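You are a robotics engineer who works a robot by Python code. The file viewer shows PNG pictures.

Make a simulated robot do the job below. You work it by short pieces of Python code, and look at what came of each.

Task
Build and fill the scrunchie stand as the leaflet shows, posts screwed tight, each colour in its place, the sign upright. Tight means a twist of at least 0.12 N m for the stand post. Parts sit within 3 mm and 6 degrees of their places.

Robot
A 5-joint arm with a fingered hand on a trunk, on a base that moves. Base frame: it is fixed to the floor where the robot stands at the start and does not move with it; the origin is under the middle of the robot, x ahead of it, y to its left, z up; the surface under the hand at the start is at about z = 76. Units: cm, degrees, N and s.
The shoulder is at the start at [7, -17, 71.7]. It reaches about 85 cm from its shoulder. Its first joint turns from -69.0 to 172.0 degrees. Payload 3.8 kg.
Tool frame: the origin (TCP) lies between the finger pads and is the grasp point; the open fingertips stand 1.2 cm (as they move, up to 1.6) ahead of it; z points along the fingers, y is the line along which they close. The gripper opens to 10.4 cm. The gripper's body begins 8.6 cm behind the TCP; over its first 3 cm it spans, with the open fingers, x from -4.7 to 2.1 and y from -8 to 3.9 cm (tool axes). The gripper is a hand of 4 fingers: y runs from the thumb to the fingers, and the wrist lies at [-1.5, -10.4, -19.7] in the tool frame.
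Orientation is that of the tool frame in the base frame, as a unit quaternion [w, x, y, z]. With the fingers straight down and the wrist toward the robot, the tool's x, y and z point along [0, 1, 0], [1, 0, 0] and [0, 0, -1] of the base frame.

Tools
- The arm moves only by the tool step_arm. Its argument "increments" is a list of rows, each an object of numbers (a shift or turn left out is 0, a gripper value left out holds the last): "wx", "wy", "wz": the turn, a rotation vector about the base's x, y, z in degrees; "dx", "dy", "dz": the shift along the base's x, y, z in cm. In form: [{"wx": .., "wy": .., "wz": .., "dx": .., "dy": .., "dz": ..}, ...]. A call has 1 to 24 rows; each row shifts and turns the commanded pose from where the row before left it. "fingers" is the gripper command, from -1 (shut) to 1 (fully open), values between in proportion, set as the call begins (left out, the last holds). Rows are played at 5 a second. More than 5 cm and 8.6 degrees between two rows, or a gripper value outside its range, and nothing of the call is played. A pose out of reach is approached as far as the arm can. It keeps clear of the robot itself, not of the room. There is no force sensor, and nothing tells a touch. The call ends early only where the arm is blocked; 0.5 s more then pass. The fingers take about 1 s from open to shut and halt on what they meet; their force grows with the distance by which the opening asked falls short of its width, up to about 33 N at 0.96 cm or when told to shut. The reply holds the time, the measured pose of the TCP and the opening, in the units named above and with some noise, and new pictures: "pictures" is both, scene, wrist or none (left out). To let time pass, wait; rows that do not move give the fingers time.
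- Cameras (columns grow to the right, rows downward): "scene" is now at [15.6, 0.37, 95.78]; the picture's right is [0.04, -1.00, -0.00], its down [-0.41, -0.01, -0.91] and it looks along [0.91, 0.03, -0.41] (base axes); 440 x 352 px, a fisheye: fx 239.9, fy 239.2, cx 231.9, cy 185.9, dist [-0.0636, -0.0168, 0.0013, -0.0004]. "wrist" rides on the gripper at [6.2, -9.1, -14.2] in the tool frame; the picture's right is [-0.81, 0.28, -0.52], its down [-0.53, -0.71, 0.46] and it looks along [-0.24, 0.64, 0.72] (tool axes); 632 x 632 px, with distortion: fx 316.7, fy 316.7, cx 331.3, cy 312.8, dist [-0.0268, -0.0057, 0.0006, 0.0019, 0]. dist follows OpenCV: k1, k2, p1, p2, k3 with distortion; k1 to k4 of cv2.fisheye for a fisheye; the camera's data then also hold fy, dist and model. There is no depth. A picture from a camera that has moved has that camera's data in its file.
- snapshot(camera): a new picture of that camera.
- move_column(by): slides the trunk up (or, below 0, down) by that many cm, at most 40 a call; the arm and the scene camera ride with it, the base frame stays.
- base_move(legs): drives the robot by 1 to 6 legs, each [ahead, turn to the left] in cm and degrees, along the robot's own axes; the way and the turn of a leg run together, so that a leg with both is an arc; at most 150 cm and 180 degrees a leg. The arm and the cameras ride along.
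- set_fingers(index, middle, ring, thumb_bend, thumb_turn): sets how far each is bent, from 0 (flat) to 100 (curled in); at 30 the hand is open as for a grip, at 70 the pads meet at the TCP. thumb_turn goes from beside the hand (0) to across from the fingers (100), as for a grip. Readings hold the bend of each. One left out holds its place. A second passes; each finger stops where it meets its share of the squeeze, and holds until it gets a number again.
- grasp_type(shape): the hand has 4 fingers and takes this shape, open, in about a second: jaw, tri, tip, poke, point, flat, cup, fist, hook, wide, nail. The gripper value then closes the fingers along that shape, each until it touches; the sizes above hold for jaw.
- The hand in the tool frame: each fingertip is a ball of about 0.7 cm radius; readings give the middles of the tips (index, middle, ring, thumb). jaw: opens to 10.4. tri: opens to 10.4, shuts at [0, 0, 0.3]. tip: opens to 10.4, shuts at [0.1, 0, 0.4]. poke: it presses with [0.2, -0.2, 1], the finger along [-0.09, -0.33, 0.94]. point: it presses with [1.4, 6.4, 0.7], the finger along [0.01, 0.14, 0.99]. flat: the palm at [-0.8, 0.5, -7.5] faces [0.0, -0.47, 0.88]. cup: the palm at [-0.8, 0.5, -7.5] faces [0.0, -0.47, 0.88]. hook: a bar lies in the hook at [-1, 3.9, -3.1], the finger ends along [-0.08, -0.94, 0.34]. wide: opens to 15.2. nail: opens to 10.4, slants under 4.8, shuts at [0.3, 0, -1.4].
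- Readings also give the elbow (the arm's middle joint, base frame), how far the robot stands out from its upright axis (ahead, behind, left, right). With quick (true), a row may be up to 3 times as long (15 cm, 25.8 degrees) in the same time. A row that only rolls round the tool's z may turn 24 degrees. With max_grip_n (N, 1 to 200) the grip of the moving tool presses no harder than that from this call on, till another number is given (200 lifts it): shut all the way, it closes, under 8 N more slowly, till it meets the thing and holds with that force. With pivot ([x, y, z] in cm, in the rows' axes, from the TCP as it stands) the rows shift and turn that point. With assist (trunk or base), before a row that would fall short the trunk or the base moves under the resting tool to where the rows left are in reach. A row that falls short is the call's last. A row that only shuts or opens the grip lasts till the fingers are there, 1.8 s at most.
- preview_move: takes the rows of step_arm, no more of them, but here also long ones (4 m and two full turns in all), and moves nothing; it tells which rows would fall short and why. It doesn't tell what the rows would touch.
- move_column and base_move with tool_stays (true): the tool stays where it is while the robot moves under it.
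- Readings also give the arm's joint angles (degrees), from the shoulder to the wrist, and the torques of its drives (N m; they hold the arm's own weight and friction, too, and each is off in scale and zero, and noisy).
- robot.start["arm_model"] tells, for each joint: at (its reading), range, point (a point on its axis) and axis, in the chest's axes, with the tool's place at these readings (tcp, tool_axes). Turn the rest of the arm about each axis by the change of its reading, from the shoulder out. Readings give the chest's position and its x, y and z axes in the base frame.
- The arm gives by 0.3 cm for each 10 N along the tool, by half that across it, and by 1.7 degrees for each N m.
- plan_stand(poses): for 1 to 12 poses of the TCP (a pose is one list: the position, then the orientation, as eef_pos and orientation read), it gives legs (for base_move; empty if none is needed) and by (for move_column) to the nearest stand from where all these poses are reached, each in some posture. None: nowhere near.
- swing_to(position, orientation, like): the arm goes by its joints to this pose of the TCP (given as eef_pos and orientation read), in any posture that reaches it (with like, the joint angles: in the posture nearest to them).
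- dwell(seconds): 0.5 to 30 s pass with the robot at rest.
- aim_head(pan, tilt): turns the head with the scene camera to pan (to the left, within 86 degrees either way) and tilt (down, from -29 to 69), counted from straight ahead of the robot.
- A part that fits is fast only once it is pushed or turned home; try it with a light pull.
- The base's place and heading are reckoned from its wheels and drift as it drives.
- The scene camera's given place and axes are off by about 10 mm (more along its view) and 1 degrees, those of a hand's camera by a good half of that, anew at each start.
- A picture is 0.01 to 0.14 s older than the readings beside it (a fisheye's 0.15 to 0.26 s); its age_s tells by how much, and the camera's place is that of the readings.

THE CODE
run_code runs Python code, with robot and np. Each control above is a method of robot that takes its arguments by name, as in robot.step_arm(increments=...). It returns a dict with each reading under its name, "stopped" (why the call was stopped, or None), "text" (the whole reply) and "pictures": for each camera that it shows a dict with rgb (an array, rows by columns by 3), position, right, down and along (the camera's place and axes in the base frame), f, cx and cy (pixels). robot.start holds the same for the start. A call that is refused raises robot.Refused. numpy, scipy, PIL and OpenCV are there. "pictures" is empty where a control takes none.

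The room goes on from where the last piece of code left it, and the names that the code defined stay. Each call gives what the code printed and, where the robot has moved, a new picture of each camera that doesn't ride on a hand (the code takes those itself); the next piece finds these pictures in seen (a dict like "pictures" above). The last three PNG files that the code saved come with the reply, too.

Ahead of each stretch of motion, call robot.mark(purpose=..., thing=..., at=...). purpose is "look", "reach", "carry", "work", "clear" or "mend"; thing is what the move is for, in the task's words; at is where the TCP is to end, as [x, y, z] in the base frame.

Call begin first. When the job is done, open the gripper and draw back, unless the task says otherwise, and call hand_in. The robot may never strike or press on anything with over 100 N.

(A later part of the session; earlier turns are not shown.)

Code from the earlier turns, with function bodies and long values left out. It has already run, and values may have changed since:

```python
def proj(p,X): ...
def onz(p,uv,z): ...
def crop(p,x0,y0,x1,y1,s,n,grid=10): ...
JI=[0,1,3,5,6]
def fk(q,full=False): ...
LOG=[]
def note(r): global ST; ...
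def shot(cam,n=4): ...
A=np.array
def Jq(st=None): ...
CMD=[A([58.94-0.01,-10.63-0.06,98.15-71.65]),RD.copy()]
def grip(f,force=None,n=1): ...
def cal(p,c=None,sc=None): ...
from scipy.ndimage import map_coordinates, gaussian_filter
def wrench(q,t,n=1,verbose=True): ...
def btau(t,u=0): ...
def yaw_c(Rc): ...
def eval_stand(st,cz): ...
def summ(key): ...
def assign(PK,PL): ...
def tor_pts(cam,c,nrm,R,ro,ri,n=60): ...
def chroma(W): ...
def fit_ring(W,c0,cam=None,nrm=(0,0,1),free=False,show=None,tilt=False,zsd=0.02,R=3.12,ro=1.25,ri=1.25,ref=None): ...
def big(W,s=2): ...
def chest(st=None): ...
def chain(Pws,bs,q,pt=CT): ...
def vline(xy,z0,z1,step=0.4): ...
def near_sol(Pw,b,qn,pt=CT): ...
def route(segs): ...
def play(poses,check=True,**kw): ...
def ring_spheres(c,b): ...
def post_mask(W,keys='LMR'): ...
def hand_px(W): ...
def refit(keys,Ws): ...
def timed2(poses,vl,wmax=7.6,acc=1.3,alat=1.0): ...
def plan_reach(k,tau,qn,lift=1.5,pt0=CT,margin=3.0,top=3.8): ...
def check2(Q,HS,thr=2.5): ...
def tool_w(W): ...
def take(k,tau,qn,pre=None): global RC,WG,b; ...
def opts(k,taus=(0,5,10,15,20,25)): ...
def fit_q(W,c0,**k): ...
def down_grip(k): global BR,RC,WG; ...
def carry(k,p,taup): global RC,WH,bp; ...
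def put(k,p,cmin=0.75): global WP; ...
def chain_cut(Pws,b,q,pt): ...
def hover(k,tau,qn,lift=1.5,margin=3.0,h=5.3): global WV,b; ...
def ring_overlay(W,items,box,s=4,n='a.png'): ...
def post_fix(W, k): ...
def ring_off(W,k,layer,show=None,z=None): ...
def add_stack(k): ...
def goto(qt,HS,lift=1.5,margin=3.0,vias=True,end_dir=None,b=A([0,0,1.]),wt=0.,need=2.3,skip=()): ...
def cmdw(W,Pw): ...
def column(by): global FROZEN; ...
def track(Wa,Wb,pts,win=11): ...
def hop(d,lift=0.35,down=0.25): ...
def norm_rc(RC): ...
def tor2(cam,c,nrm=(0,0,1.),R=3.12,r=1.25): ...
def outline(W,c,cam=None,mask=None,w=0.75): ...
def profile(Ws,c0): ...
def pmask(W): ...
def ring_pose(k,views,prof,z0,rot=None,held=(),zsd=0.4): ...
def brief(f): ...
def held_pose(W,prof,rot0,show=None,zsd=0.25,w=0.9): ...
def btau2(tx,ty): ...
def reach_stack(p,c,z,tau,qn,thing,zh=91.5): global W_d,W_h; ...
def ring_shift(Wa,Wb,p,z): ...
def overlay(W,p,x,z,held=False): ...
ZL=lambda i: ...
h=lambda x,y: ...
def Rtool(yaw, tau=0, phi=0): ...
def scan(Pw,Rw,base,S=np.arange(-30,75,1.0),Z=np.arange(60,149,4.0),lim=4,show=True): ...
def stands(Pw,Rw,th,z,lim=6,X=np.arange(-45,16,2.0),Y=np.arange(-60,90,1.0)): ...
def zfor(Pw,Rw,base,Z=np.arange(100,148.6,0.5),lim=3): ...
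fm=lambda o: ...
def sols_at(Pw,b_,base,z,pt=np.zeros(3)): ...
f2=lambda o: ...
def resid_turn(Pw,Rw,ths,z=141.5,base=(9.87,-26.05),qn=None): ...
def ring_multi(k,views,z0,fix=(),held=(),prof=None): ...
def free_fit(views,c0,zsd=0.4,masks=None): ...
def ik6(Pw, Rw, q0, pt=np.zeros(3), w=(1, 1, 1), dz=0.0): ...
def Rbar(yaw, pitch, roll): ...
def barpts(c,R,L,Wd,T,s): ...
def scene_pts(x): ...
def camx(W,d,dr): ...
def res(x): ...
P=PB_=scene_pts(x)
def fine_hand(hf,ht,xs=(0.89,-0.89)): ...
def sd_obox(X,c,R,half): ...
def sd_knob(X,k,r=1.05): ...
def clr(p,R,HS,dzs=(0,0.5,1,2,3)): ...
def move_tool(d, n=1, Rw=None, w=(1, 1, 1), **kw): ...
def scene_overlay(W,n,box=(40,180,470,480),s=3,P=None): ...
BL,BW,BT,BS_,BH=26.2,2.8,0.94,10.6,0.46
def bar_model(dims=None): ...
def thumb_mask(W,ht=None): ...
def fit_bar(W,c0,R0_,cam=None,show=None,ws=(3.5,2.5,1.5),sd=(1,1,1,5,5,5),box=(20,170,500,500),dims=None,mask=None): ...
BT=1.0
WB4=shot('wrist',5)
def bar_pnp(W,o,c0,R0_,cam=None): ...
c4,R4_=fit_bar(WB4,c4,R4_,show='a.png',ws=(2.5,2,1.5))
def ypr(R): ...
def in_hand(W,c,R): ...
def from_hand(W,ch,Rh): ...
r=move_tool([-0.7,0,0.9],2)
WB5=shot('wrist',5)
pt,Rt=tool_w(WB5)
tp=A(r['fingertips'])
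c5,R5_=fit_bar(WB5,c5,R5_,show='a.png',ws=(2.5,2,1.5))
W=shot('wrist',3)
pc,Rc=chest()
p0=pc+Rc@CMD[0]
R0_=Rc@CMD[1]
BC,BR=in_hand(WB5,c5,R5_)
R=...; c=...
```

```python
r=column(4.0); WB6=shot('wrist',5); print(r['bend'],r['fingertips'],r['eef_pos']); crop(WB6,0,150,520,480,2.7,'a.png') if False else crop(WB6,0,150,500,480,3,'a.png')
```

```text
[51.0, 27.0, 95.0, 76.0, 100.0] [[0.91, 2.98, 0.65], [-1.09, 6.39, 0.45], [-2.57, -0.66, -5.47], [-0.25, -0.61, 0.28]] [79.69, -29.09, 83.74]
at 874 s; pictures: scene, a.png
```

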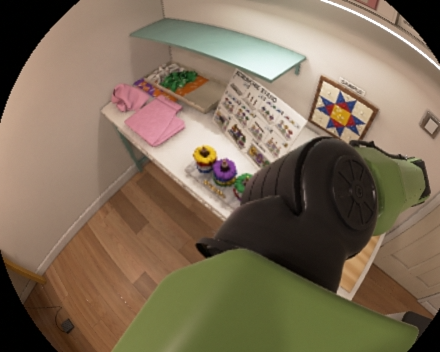

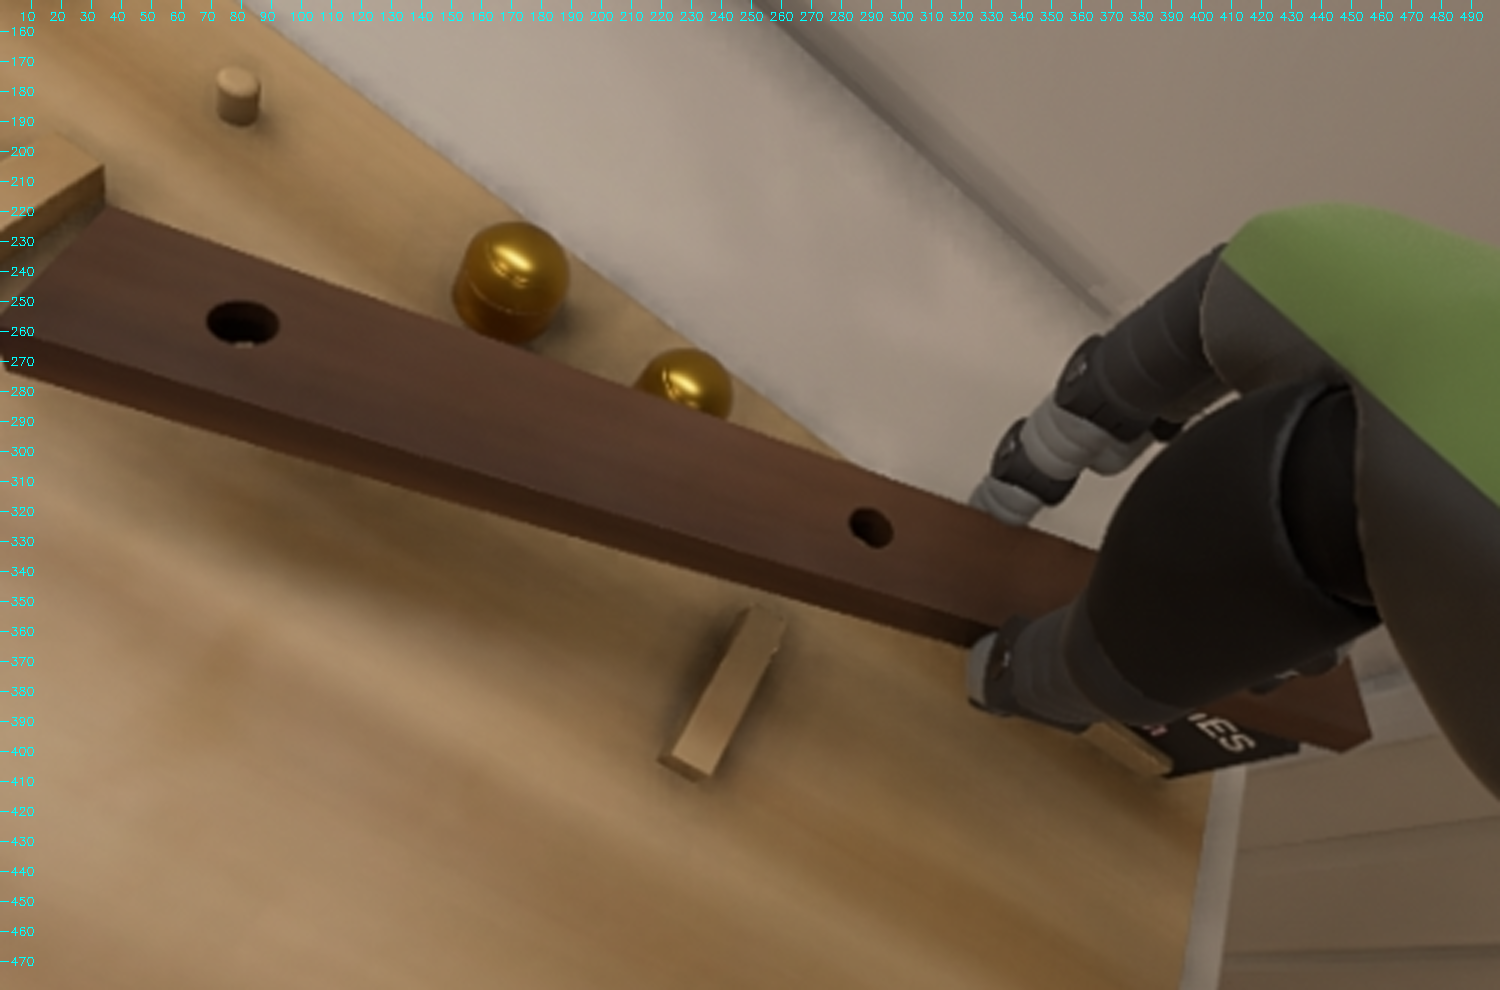

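```python
c,R=from_hand(WB6,BC,BR)
c6,R6_=bar_pnp(WB6,{'h1':(80.3,257),'h2':(290,325),'lbt':(36,217),'rft':(456.5,395),'rfb':(446,400.5)},c,R)
c6,R6_=fit_bar(WB6,c6,R6_,show='a.png',ws=(2.5,2,1.5),box=(0,150,500,480)); print(ypr(R6_),c6.round(2)); pt,Rt=tool_w(WB6); tp=A(r['fingertips']); print('tips in bar frame',((pt+tp@Rt.T-c6)@R6_).round(2).tolist()); print({k:v.round(2).tolist() for k,v in barpts(c6,R6_,BL,BW,BT,BS_).items()})
BC,BR=in_hand(WB6,c6,R6_)
print('middle path in bar frame',((pt+A([[-1.0,y,0.45] for y in (4,3.5,3,2.5)])@Rt.T-c6)@R6_).round(2).tolist())
```

```text
pnp [-0.32 -0.14 -0.15 -3.23 -1.11  6.91] 0.3
  bar fit dx [-0.01 -0.02 -0.01 -0.2   1.   -0.07] n 157 res {0: -0.04, 1: -0.05, 2: -0.06, 3: -0.05, 7: -0.09, 8: -0.08} mad 0.13
[21.1 -7.8 10.4] [ 79.97 -25.75  83.24]
tips in bar frame [[1.88, -3.02, -0.38], [4.59, -5.87, 0.08], [-3.28, -5.56, 5.07], [-1.91, -3.18, -0.49]]
{'h1': [76.19, -15.96, 81.8], 'h2': [79.97, -25.75, 83.24], 'h3': [83.75, -35.55, 84.69], 'lbt': [76.6, -13.18, 81.21], 'lft': [74.0, -14.11, 81.71], 'lfb': [73.88, -14.3, 80.73], 'rbt': [85.94, -37.4, 84.78], 'rft': [83.34, -38.32, 85.28], 'rfb': [83.22, -38.51, 84.3]}
middle path in bar frame [[2.32, -5.14, -0.18], [1.85, -5.0, -0.24], [1.37, -4.87, -0.29], [0.89, -4.74, -0.35]]
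at 874 s; pictures: a.png
```

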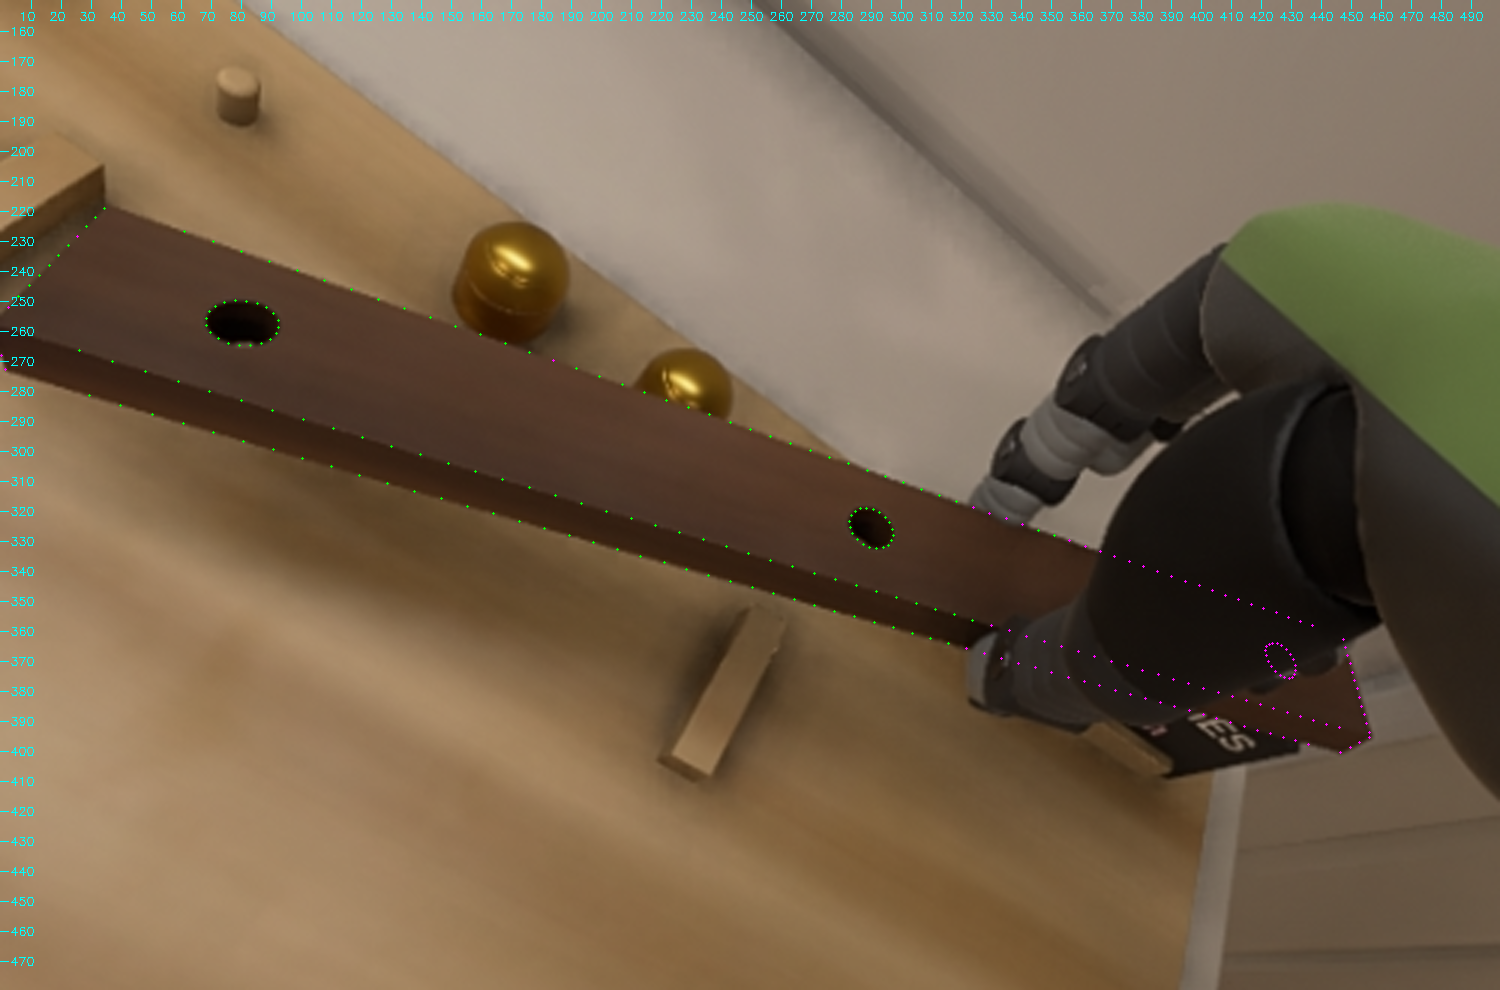

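```python
r=note(robot.set_fingers(middle=55)); WB7=shot('wrist',5); print(r['bend'],r['fingertips'],r['finger_gap']); crop(WB7,0,130,500,480,3,'a.png')
```

```text
[59.0, 51.0, 95.0, 66.0, 100.0] [[0.77, 1.97, 0.6], [-1.16, 3.02, 0.53], [-2.57, -0.66, -5.47], [-0.09, -1.85, 0.4]] 2.39
at 875 s; pictures: scene, a.png
```

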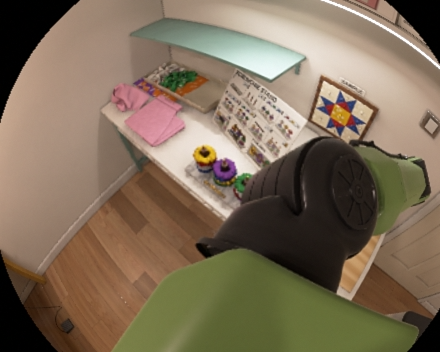

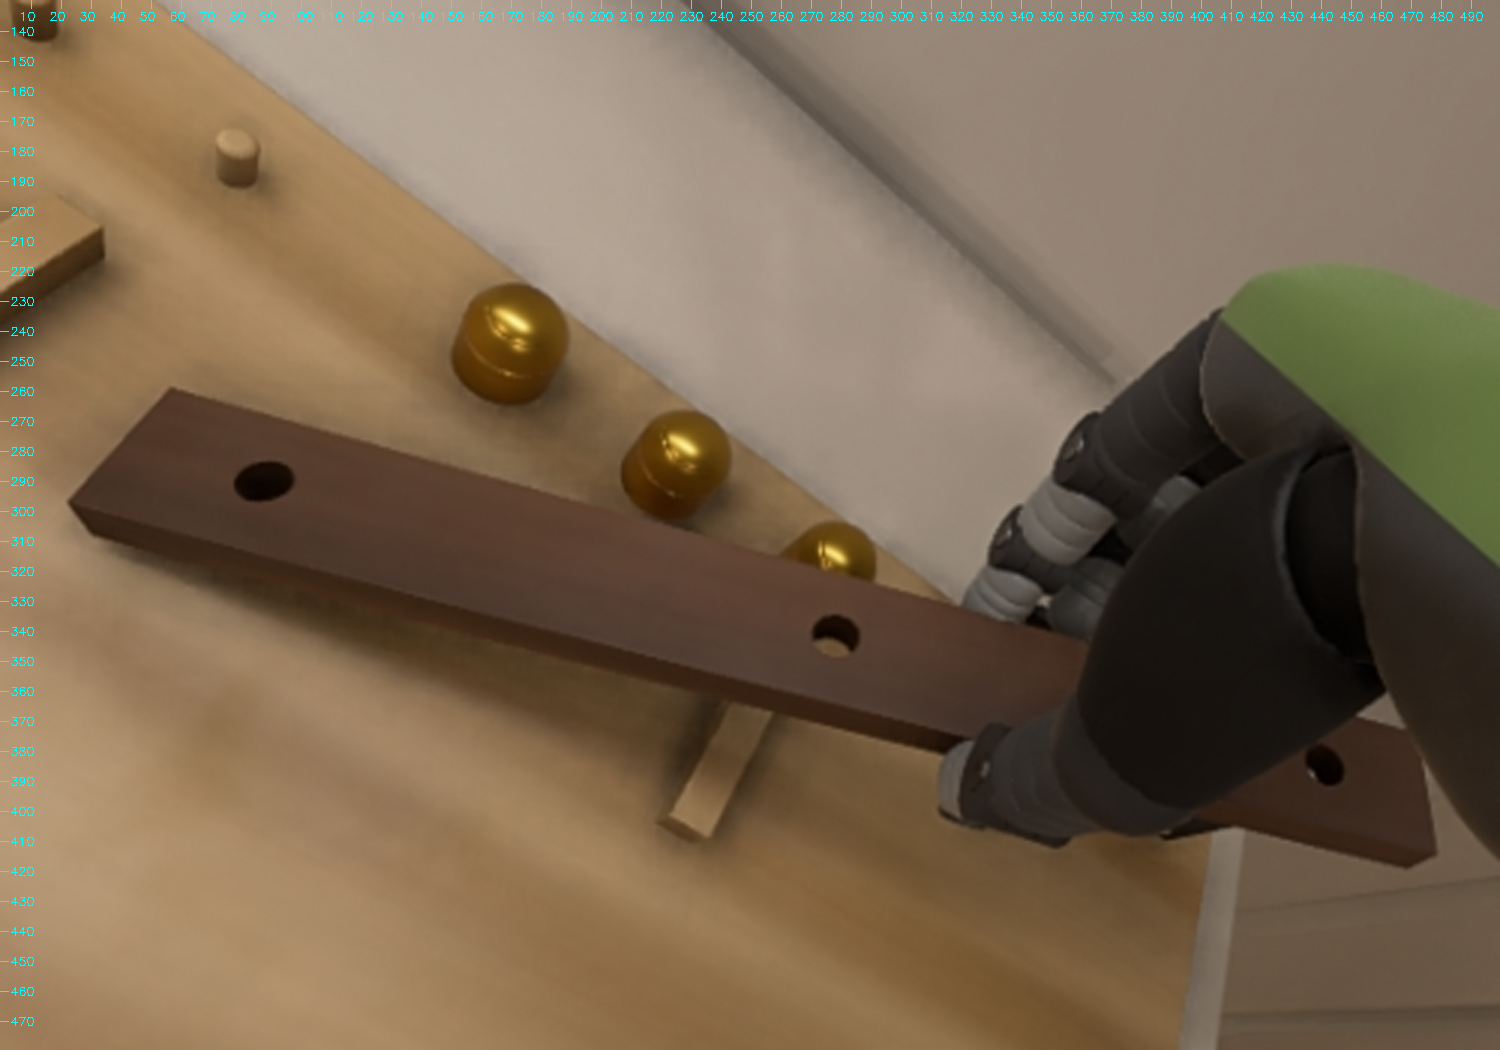

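```python
c7,R7_=bar_pnp(WB7,{'h1':(87.5,290),'h2':(278,341.5),'h3':(441,384.5),'lbt':(56.5,258.5),'lft':(22.3,296.5),'lfb':(30.5,307.3),'rft':(478.7,413.7),'rfb':(469,418.8)},c6,R6_)
c7,R7_=fit_bar(WB7,c7,R7_,show='a.png',ws=(2.5,2,1.5),box=(0,150,500,480)); print(ypr(R7_),c7.round(2)); pt,Rt=tool_w(WB7); tp=A(r['fingertips']); print('tips in bar frame',((pt+tp@Rt.T-c7)@R7_).round(2).tolist()); print({k:v.round(2).tolist() for k,v in barpts(c7,R7_,BL,BW,BT,BS_).items()}); print(r['text'])
```

```text
pnp [ -0.85  -0.07  -0.7  -11.01  -9.98  -3.25] 0.5
  bar fit dx [-0.02 -0.02  0.02  0.3  -0.81  0.37] n 154 res {0: 0.03, 1: -0.05, 2: -0.1, 3: -0.1, 5: 0.08, 7: -0.12, 8: -0.04} mad 0.12
[ 16.3 -21.4   3.3] [ 79.1  -25.84  82.56]
tips in bar frame [[1.92, -2.99, -0.51], [2.62, -5.02, -0.97], [-1.31, -7.27, 4.61], [-1.99, -3.21, -0.4]]
{'h1': [76.33, -16.37, 78.69], 'h2': [79.1, -25.84, 82.56], 'h3': [81.87, -35.31, 86.43], 'lbt': [77.02, -13.77, 77.7], 'lft': [74.32, -14.5, 77.86], 'lfb': [74.37, -14.86, 76.93], 'rbt': [83.87, -37.18, 87.27], 'rft': [81.17, -37.91, 87.42], 'rfb': [81.22, -38.28, 86.49]}
t: 875.1
eef_pos: [79.7, -29.07, 83.79]
orientation: [0.037, 0.673, 0.737, -0.05]
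finger_gap: 2.39
shape: fingers
bend: [59.0, 51.0, 95.0, 66.0, 100.0]
fingertips: [[0.77, 1.97, 0.6], [-1.16, 3.02, 0.53], [-2.57, -0.66, -5.47], [-0.09, -1.85, 0.4]]
joint angles: [-62.6, 45.9, 0.0, 45.8, 0.0, -6.8, 134.1]
joint torques: [-9.98, 6.42, -1.13, -2.4, -0.06, -0.59, 0.2]
elbow: [53.16, -27.69, 127.03]
trunk travel left (down, up): [-85.8, 8.2]
robot x, y, heading: [9.85, -26.11, 104.3]
stands out: [27.2, 27.2, 30.9, 73.3]
chest position: [10.06, -26.17, 140.47]
chest axes: [[-0.2511, 0.968, 0.0001], [-0.968, -0.2511, 0.0004], [0.0004, 0.0, 1.0]]
head pan, tilt: [-58.0, 60.1]
at 875 s; pictures: a.png
```

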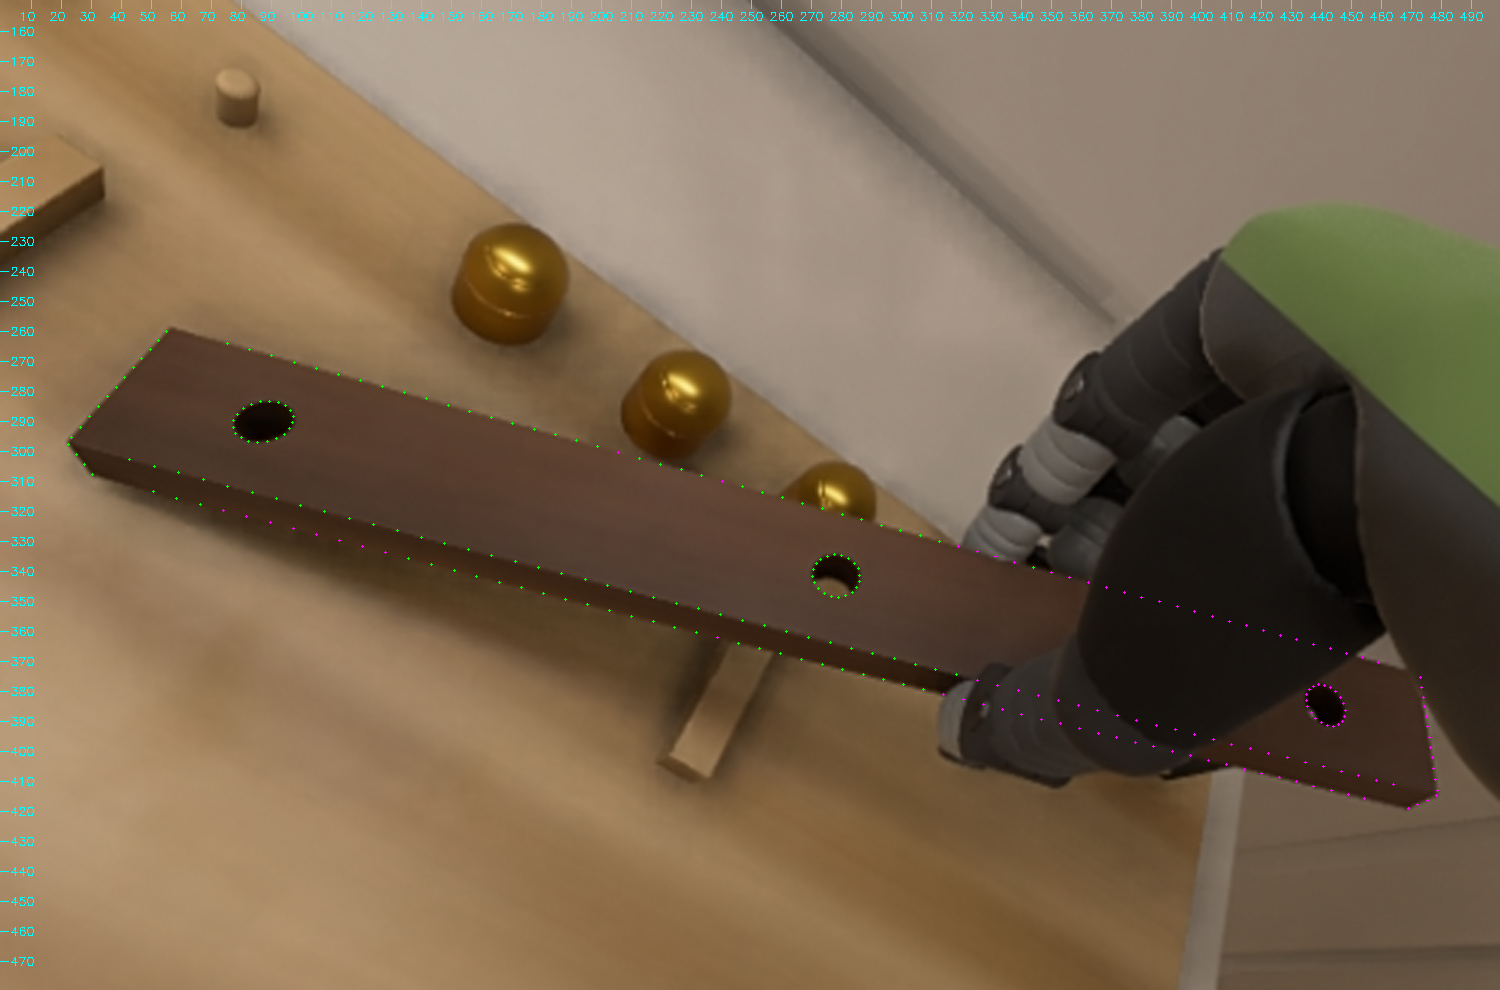

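```python
prev=None
for l in LOG:
    if l.get('shape')!=prev: print(l['t'],l.get('shape'),l.get('bend')); prev=l.get('shape')
pc,Rc=chest(); p0=pc+Rc@CMD[0]; R0_=Rc@CMD[1]; print(p0.round(2),pc)
for P in ([77.3,-29.2,78.85],[77.0,-29.2,78.85],[76.8,-29.2,78.85]):
    for tau in (-4,-6):
        q,e,ep=ik6(A(P),Rtool(6,tau),Jq()); print(P,tau,q.round(0),e.round(1))
```

```text
6.7 jaw [30.0, 30.0, 30.0, 30.0, 97.0]
13.4 tri [31.0, 30.0, 92.0, 30.0, 97.0]
63.3 jaw [33.0, 32.0, 35.0, 35.0, 98.0]
82.7 tri [31.0, 30.0, 92.0, 34.0, 98.0]
868.9 fingers [56.0, 28.0, 95.0, 50.0, 100.0]
[ 79.67 -29.04  83.68] [  9.87 -26.1  140.63]
[77.3, -29.2, 78.85] -4 [-48.  39.  30.   1. 124.] [-1.4  2.3 -0.9]
[77.3, -29.2, 78.85] -6 [-49.  40.  32.  -3. 123.] [-1.   1.6 -0.7]
[77.0, -29.2, 78.85] -4 [-50.  40.  32.  -1. 124.] [-1.6  2.5 -1. ]
[77.0, -29.2, 78.85] -6 [-50.  40.  34.  -4. 124.] [-1.2  1.7 -0.8]
[76.8, -29.2, 78.85] -4 [-50.  40.  33.  -2. 125.] [-1.7  2.6 -1.1]
[76.8, -29.2, 78.85] -6 [-51.  40.  36.  -5. 124.] [-1.3  1.8 -0.9]
at 875 s; pictures: none, as the robot has not moved
```

```python
robot.mark(purpose="mend",thing="top bar (pivoted in the two-finger pinch)",at=[77.0,-29.2,78.8])
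r=move_tool(A([77.0,-29.15,78.8])-p0,6,Rw=Rtool(6,-6)); WB8=shot('wrist',5); print(r['bend'],r['fingertips'],r['eef_pos']); crop(WB8,0,130,500,480,3,'a.png')
```

```text
q [-50.  40.  34.  -4. 123.] e [-1.1  1.7 -0.8]
[59.0, 51.0, 95.0, 66.0, 100.0] [[0.77, 1.97, 0.6], [-1.16, 3.02, 0.53], [-2.57, -0.66, -5.47], [-0.1, -1.76, 0.53]] [76.91, -28.97, 79.05]
at 877 s; pictures: scene, a.png
```

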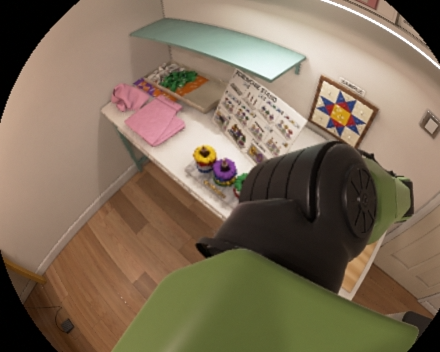

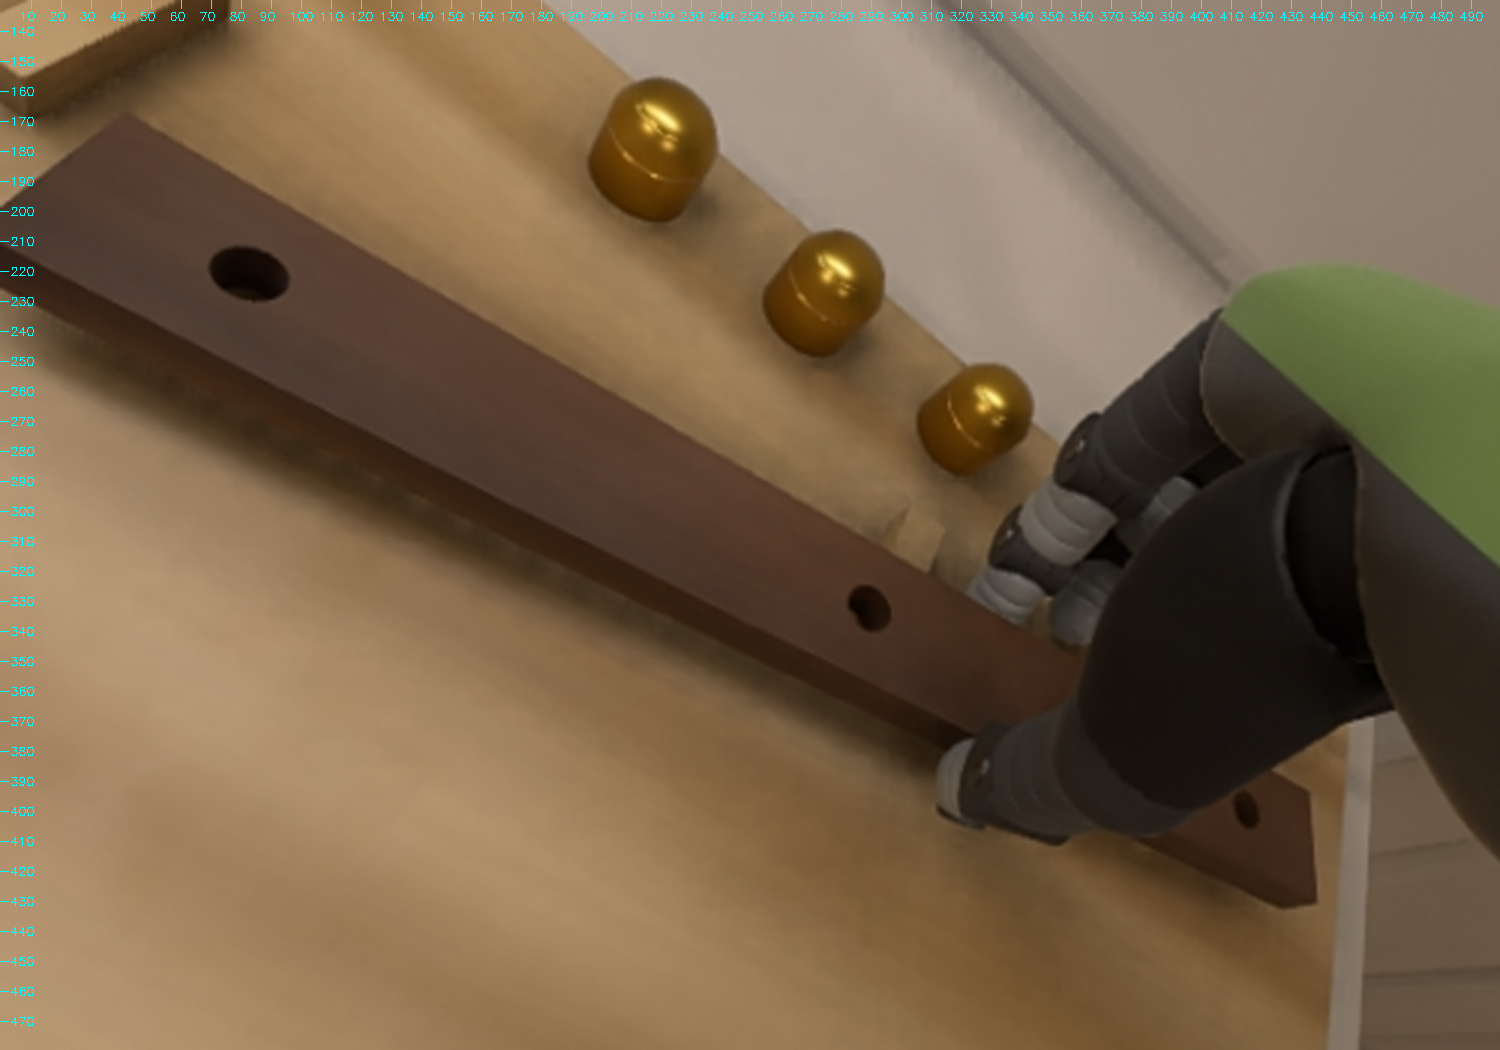

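```python
c8,R8_=bar_pnp(WB8,{'h1':(82.7,220.7),'h2':(289.5,332.3),'h3':(414.8,399.2),'lbt':(42,166.7),'rft':(438.7,430.3),'rfb':(427,432.5),'rbt':(436,393.5)},A([76.5,-26,78.7]),Rbar(15,-3,3))
c8,R8_=fit_bar(WB8,c8,R8_,show='a.png',ws=(2.5,2,1.5),box=(0,150,500,480)); print(ypr(R8_),c8.round(2)); pt,Rt=tool_w(WB8); tp=A(r['fingertips']); print('tips in bar frame',((pt+tp@Rt.T-c8)@R8_).round(2).tolist()); print({k:v.round(2).tolist() for k,v in barpts(c8,R8_,BL,BW,BT,BS_).items()}); print(pt.round(2),wrench(Jq(),A(r['joint torques'])[JI])[0][:3].round(1))
cam=cal(WB8); print('rest back corners',onz(cam,A([[303,298],[314,306]]),77.57).round(2))
```

```text
pnp [-0.06  0.12  0.24  2.85  1.76 -1.24] 0.2
  bar fit dx [-0.01 -0.01 -0.01  0.38 -0.62  0.14] n 146 res {0: 0.03, 1: -0.03, 2: -0.12, 3: -0.05, 7: 0.06, 8: -0.09} mad 0.12
[13.9  0.4  3.3] [ 76.44 -25.89  78.93]
tips in bar frame [[1.88, -2.96, -0.57], [2.61, -5.0, -0.24], [-1.3, -5.06, 5.78], [-1.94, -3.21, -0.5]]
{'h1': [73.89, -15.61, 79.01], 'h2': [76.44, -25.89, 78.93], 'h3': [78.99, -36.18, 78.85], 'lbt': [74.64, -12.84, 78.95], 'lft': [71.93, -13.52, 79.11], 'lfb': [71.87, -13.52, 78.11], 'rbt': [80.95, -38.27, 78.75], 'rft': [78.23, -38.95, 78.92], 'rfb': [78.18, -38.95, 77.92]}
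[ 77.06 -29.17  78.98] [-0.7 -2.1 -2. ]
rest back corners [[ 80.17 -25.82  77.57]
 [ 80.3  -26.75  77.57]]
at 877 s; pictures: a.png
```

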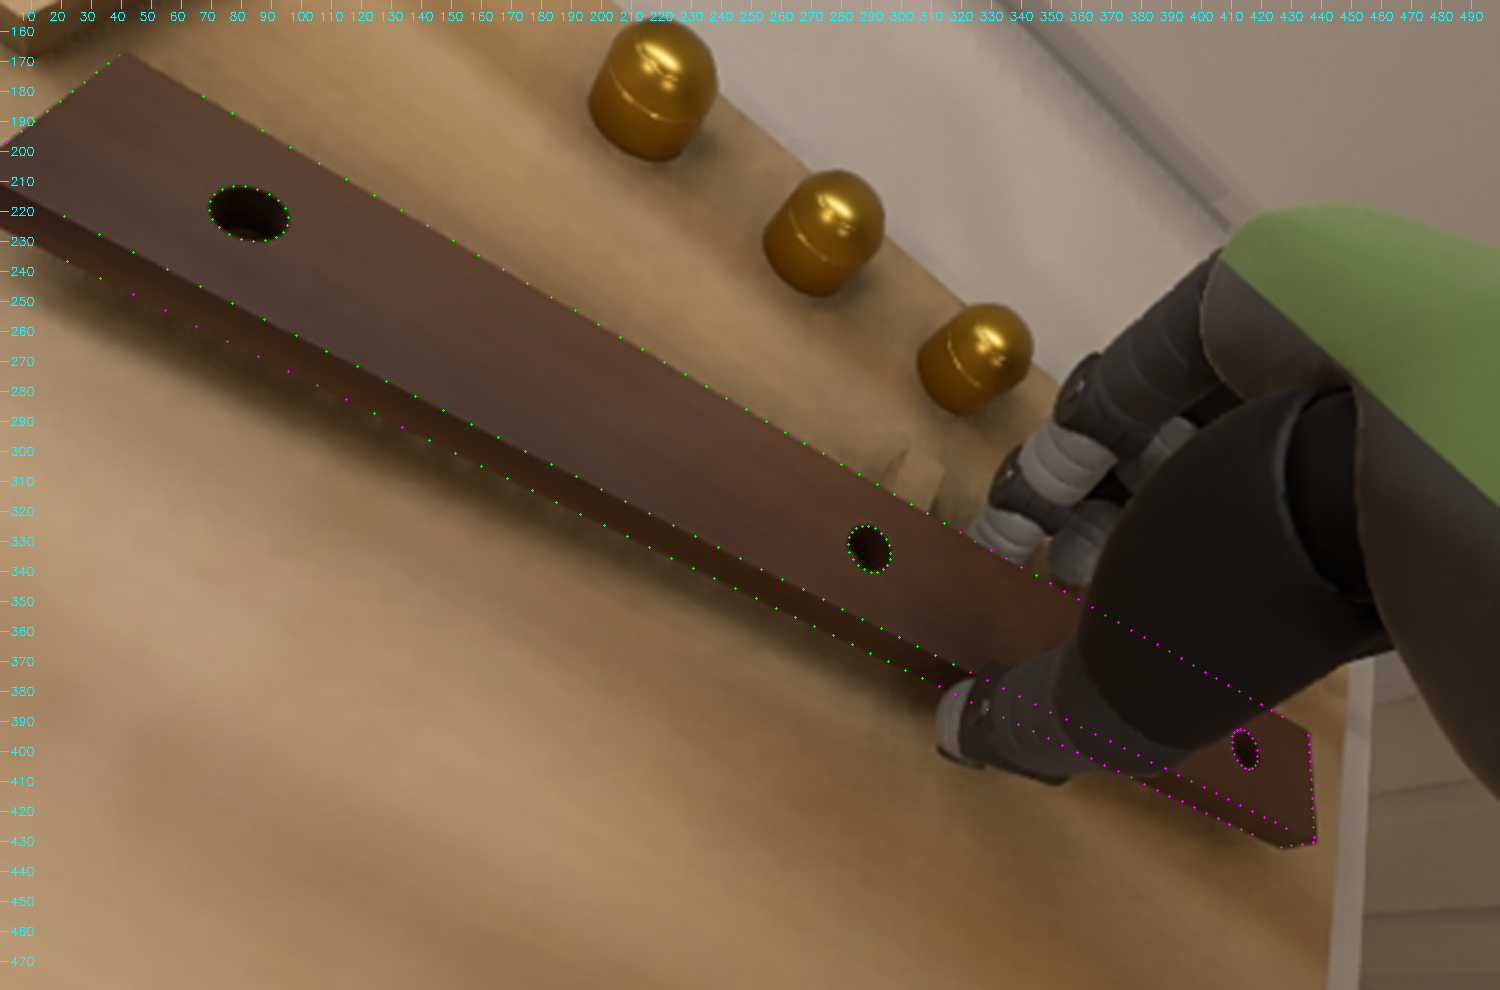

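```python
r=grip(-0.62,22); WB9=shot('wrist',5); print(r['shape'],r['bend'],r['fingertips'],r['finger_gap'],r['eef_pos']); crop(WB9,0,130,500,480,3,'a.png')
```

```text
tri [57.0, 54.0, 95.0, 65.0, 100.0] [[0.84, 2.06, 0.62], [-1.05, 2.73, 0.5], [-2.57, -0.66, -5.47], [-0.12, -1.87, 0.5]] 1.72 [76.86, -29.02, 79.02]
at 878 s; pictures: scene, a.png
```

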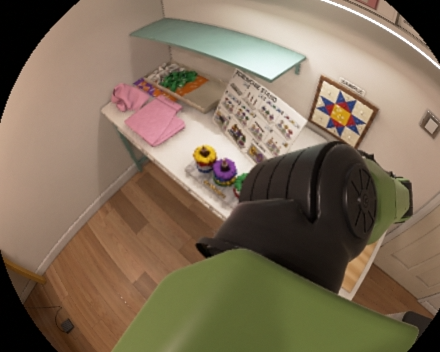

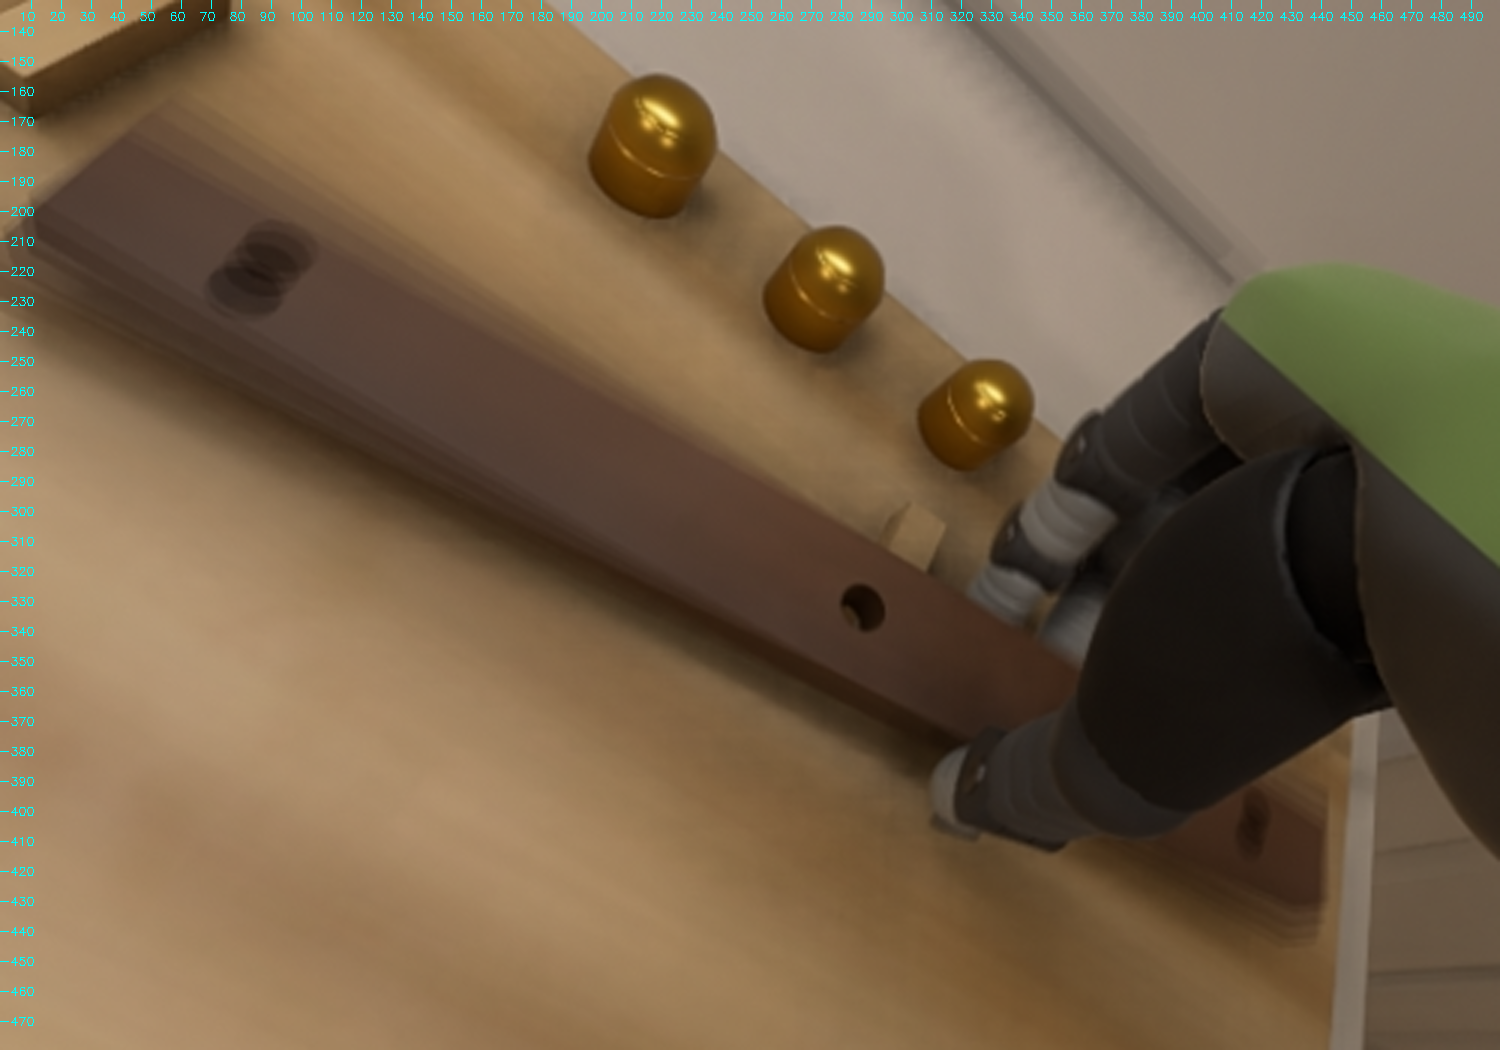

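```python
r=note(robot.dwell(seconds=0.5)); WB9=shot('wrist',5); print(r['shape'],r['bend'],r['fingertips'],r['finger_gap'],r['eef_pos']); crop(WB9,0,130,500,480,3,'a.png')
def find_holes(W,cam,c,R,rad=32):
    g=gaussian_filter(W['rgbf'].sum(2),1.5); P=barpts(c,R,BL,BW,BT,BS_); o={}
    for k in ('h1','h2','h3'):
        u=proj(cam,P[k][None])[0]; rr=rad if k=='h1' else rad//2; x0,y0=int(max(u[0]-rr,0)),int(max(u[1]-rr,0)); sub=(g-gaussian_filter(g,7))[y0:y0+2*rr,x0:x0+2*rr]; j,i=np.unravel_index(sub.argmin(),sub.shape); o[k]=(x0+i,y0+j)
    return o
print(find_holes(WB9,cal(WB9),c8,R8_))
```

```text
tri [58.0, 60.0, 95.0, 66.0, 100.0] [[0.84, 2.01, 0.63], [-0.94, 2.01, 0.46], [-2.57, -0.66, -5.47], [-0.12, -1.87, 0.5]] 1.34 [76.92, -29.28, 78.76]
{'h1': (np.int64(108), np.int64(212)), 'h2': (np.int64(286), np.int64(327)), 'h3': (np.int64(417), np.int64(412))}
at 881 s; pictures: scene, a.png
```

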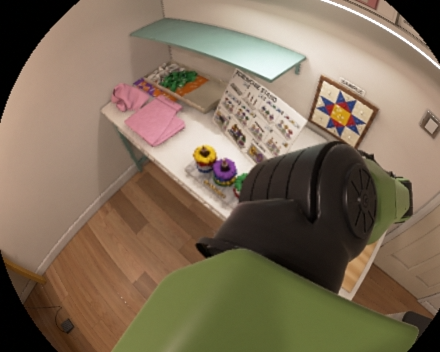

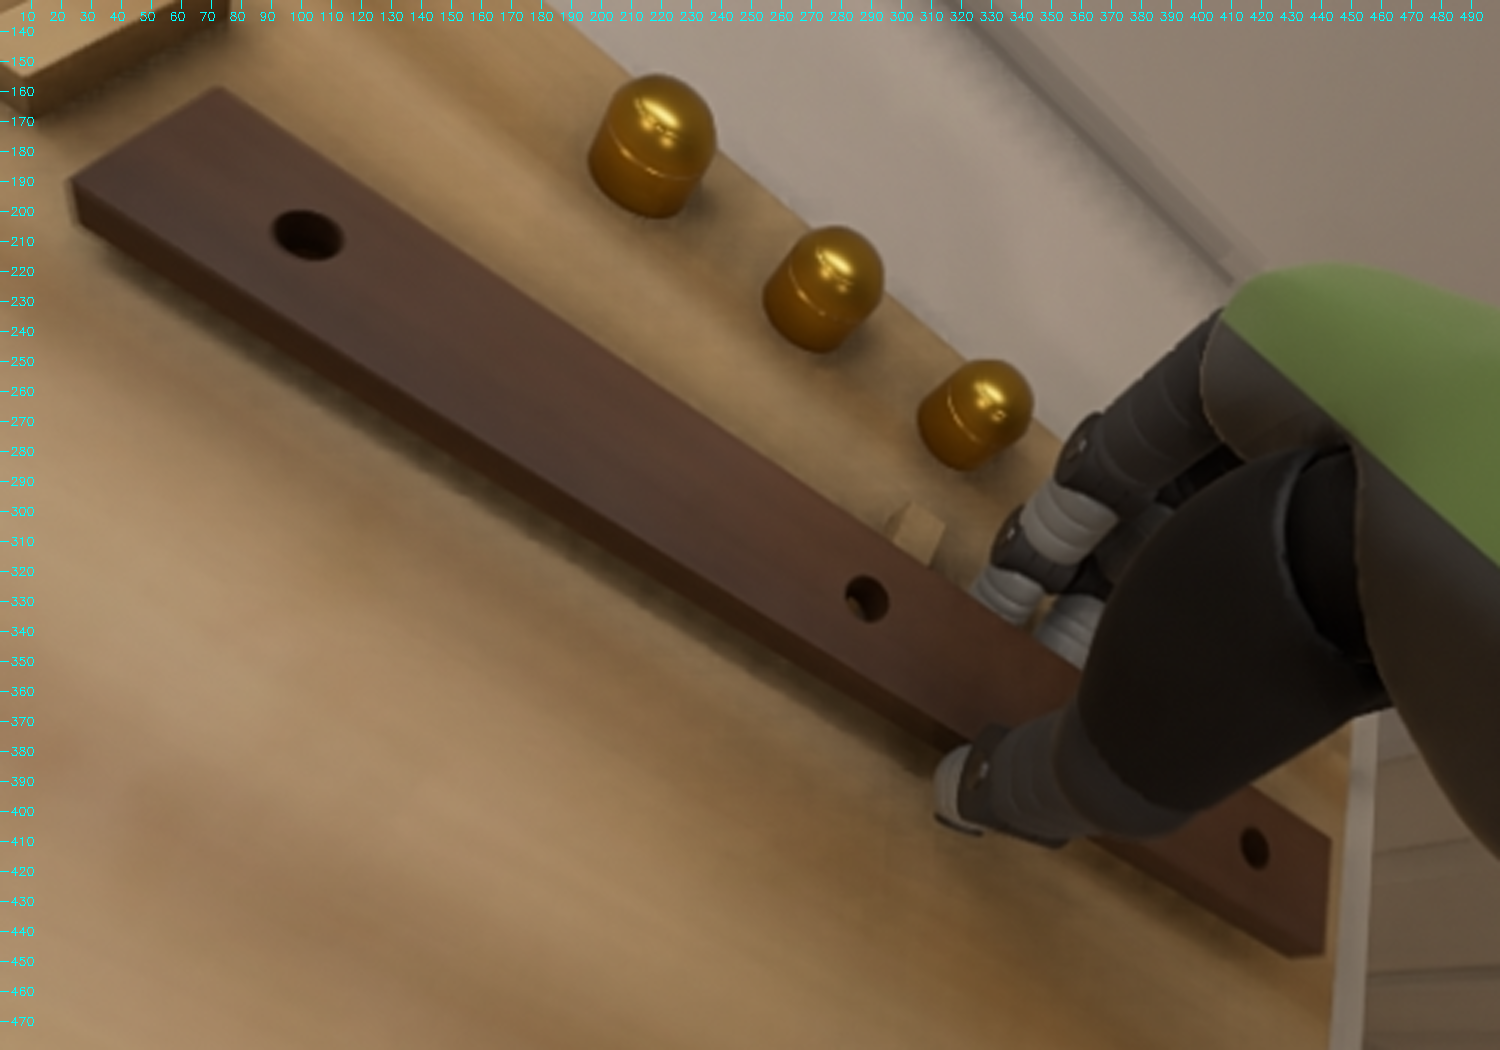

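```python
c9,R9_=bar_pnp(WB9,{'h1':(102.3,208),'h2':(288.7,329),'h3':(418,412.3),'lbt':(72.5,157.7),'lft':(22.7,189),'lfb':(25.5,204),'rft':(441.3,447.5),'rfb':(429.3,449),'rbt':(444,409.3)},c8,R8_)
c9,R9_=fit_bar(WB9,c9,R9_,show='a.png',ws=(2.5,2,1.5),box=(0,150,500,480)); print(ypr(R9_),c9.round(2)); pt,Rt=tool_w(WB9); tp=A(r['fingertips']); print('tips in bar frame',((pt+tp@Rt.T-c9)@R9_).round(2).tolist())
BC,BR=in_hand(WB9,c9,R9_); print(BC.round(2),BR.round(3))
for i in range(4):
    W=shot('wrist',1); print(track(WB9,W,A([[102.3,208],[288.7,329],[418,412.3],[220,175]]),25).tolist())
```

```text
pnp [ 0.1   0.05 -0.12 -1.83 -3.8  -6.79] 0.4
  bar fit dx [-0.02 -0.01 -0.    0.17 -0.38  0.03] n 176 res {0: 0.06, 1: -0.01, 2: -0.12, 3: -0.12, 4: 0.23, 5: -0.5, 6: 0.2, 7: -0.1, 8: -0.1} mad 0.12
[ 7.1 -1.9 -0.5] [ 76.52 -25.85  78.81]
tips in bar frame [[2.02, -2.7, -0.8], [1.97, -4.46, -0.49], [-0.47, -5.52, 5.66], [-1.88, -3.51, -0.43]]
[ 3.4  -0.14 -0.29] [[ 0.032  0.996 -0.081]
 [ 0.998 -0.036 -0.044]
 [-0.047 -0.08  -0.996]]
[[5.0, -2.4], [0.9, -0.8], [0.7, 2.2], [0.1, 0.1]]
[[5.0, -2.3], [0.9, -0.8], [0.7, 2.2], [0.1, 0.1]]
[[5.0, -2.4], [0.9, -0.8], [0.7, 2.2], [0.1, 0.1]]
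[[5.0, -2.3], [0.9, -0.8], [0.7, 2.2], [0.1, 0.1]]
at 882 s; pictures: a.png
```

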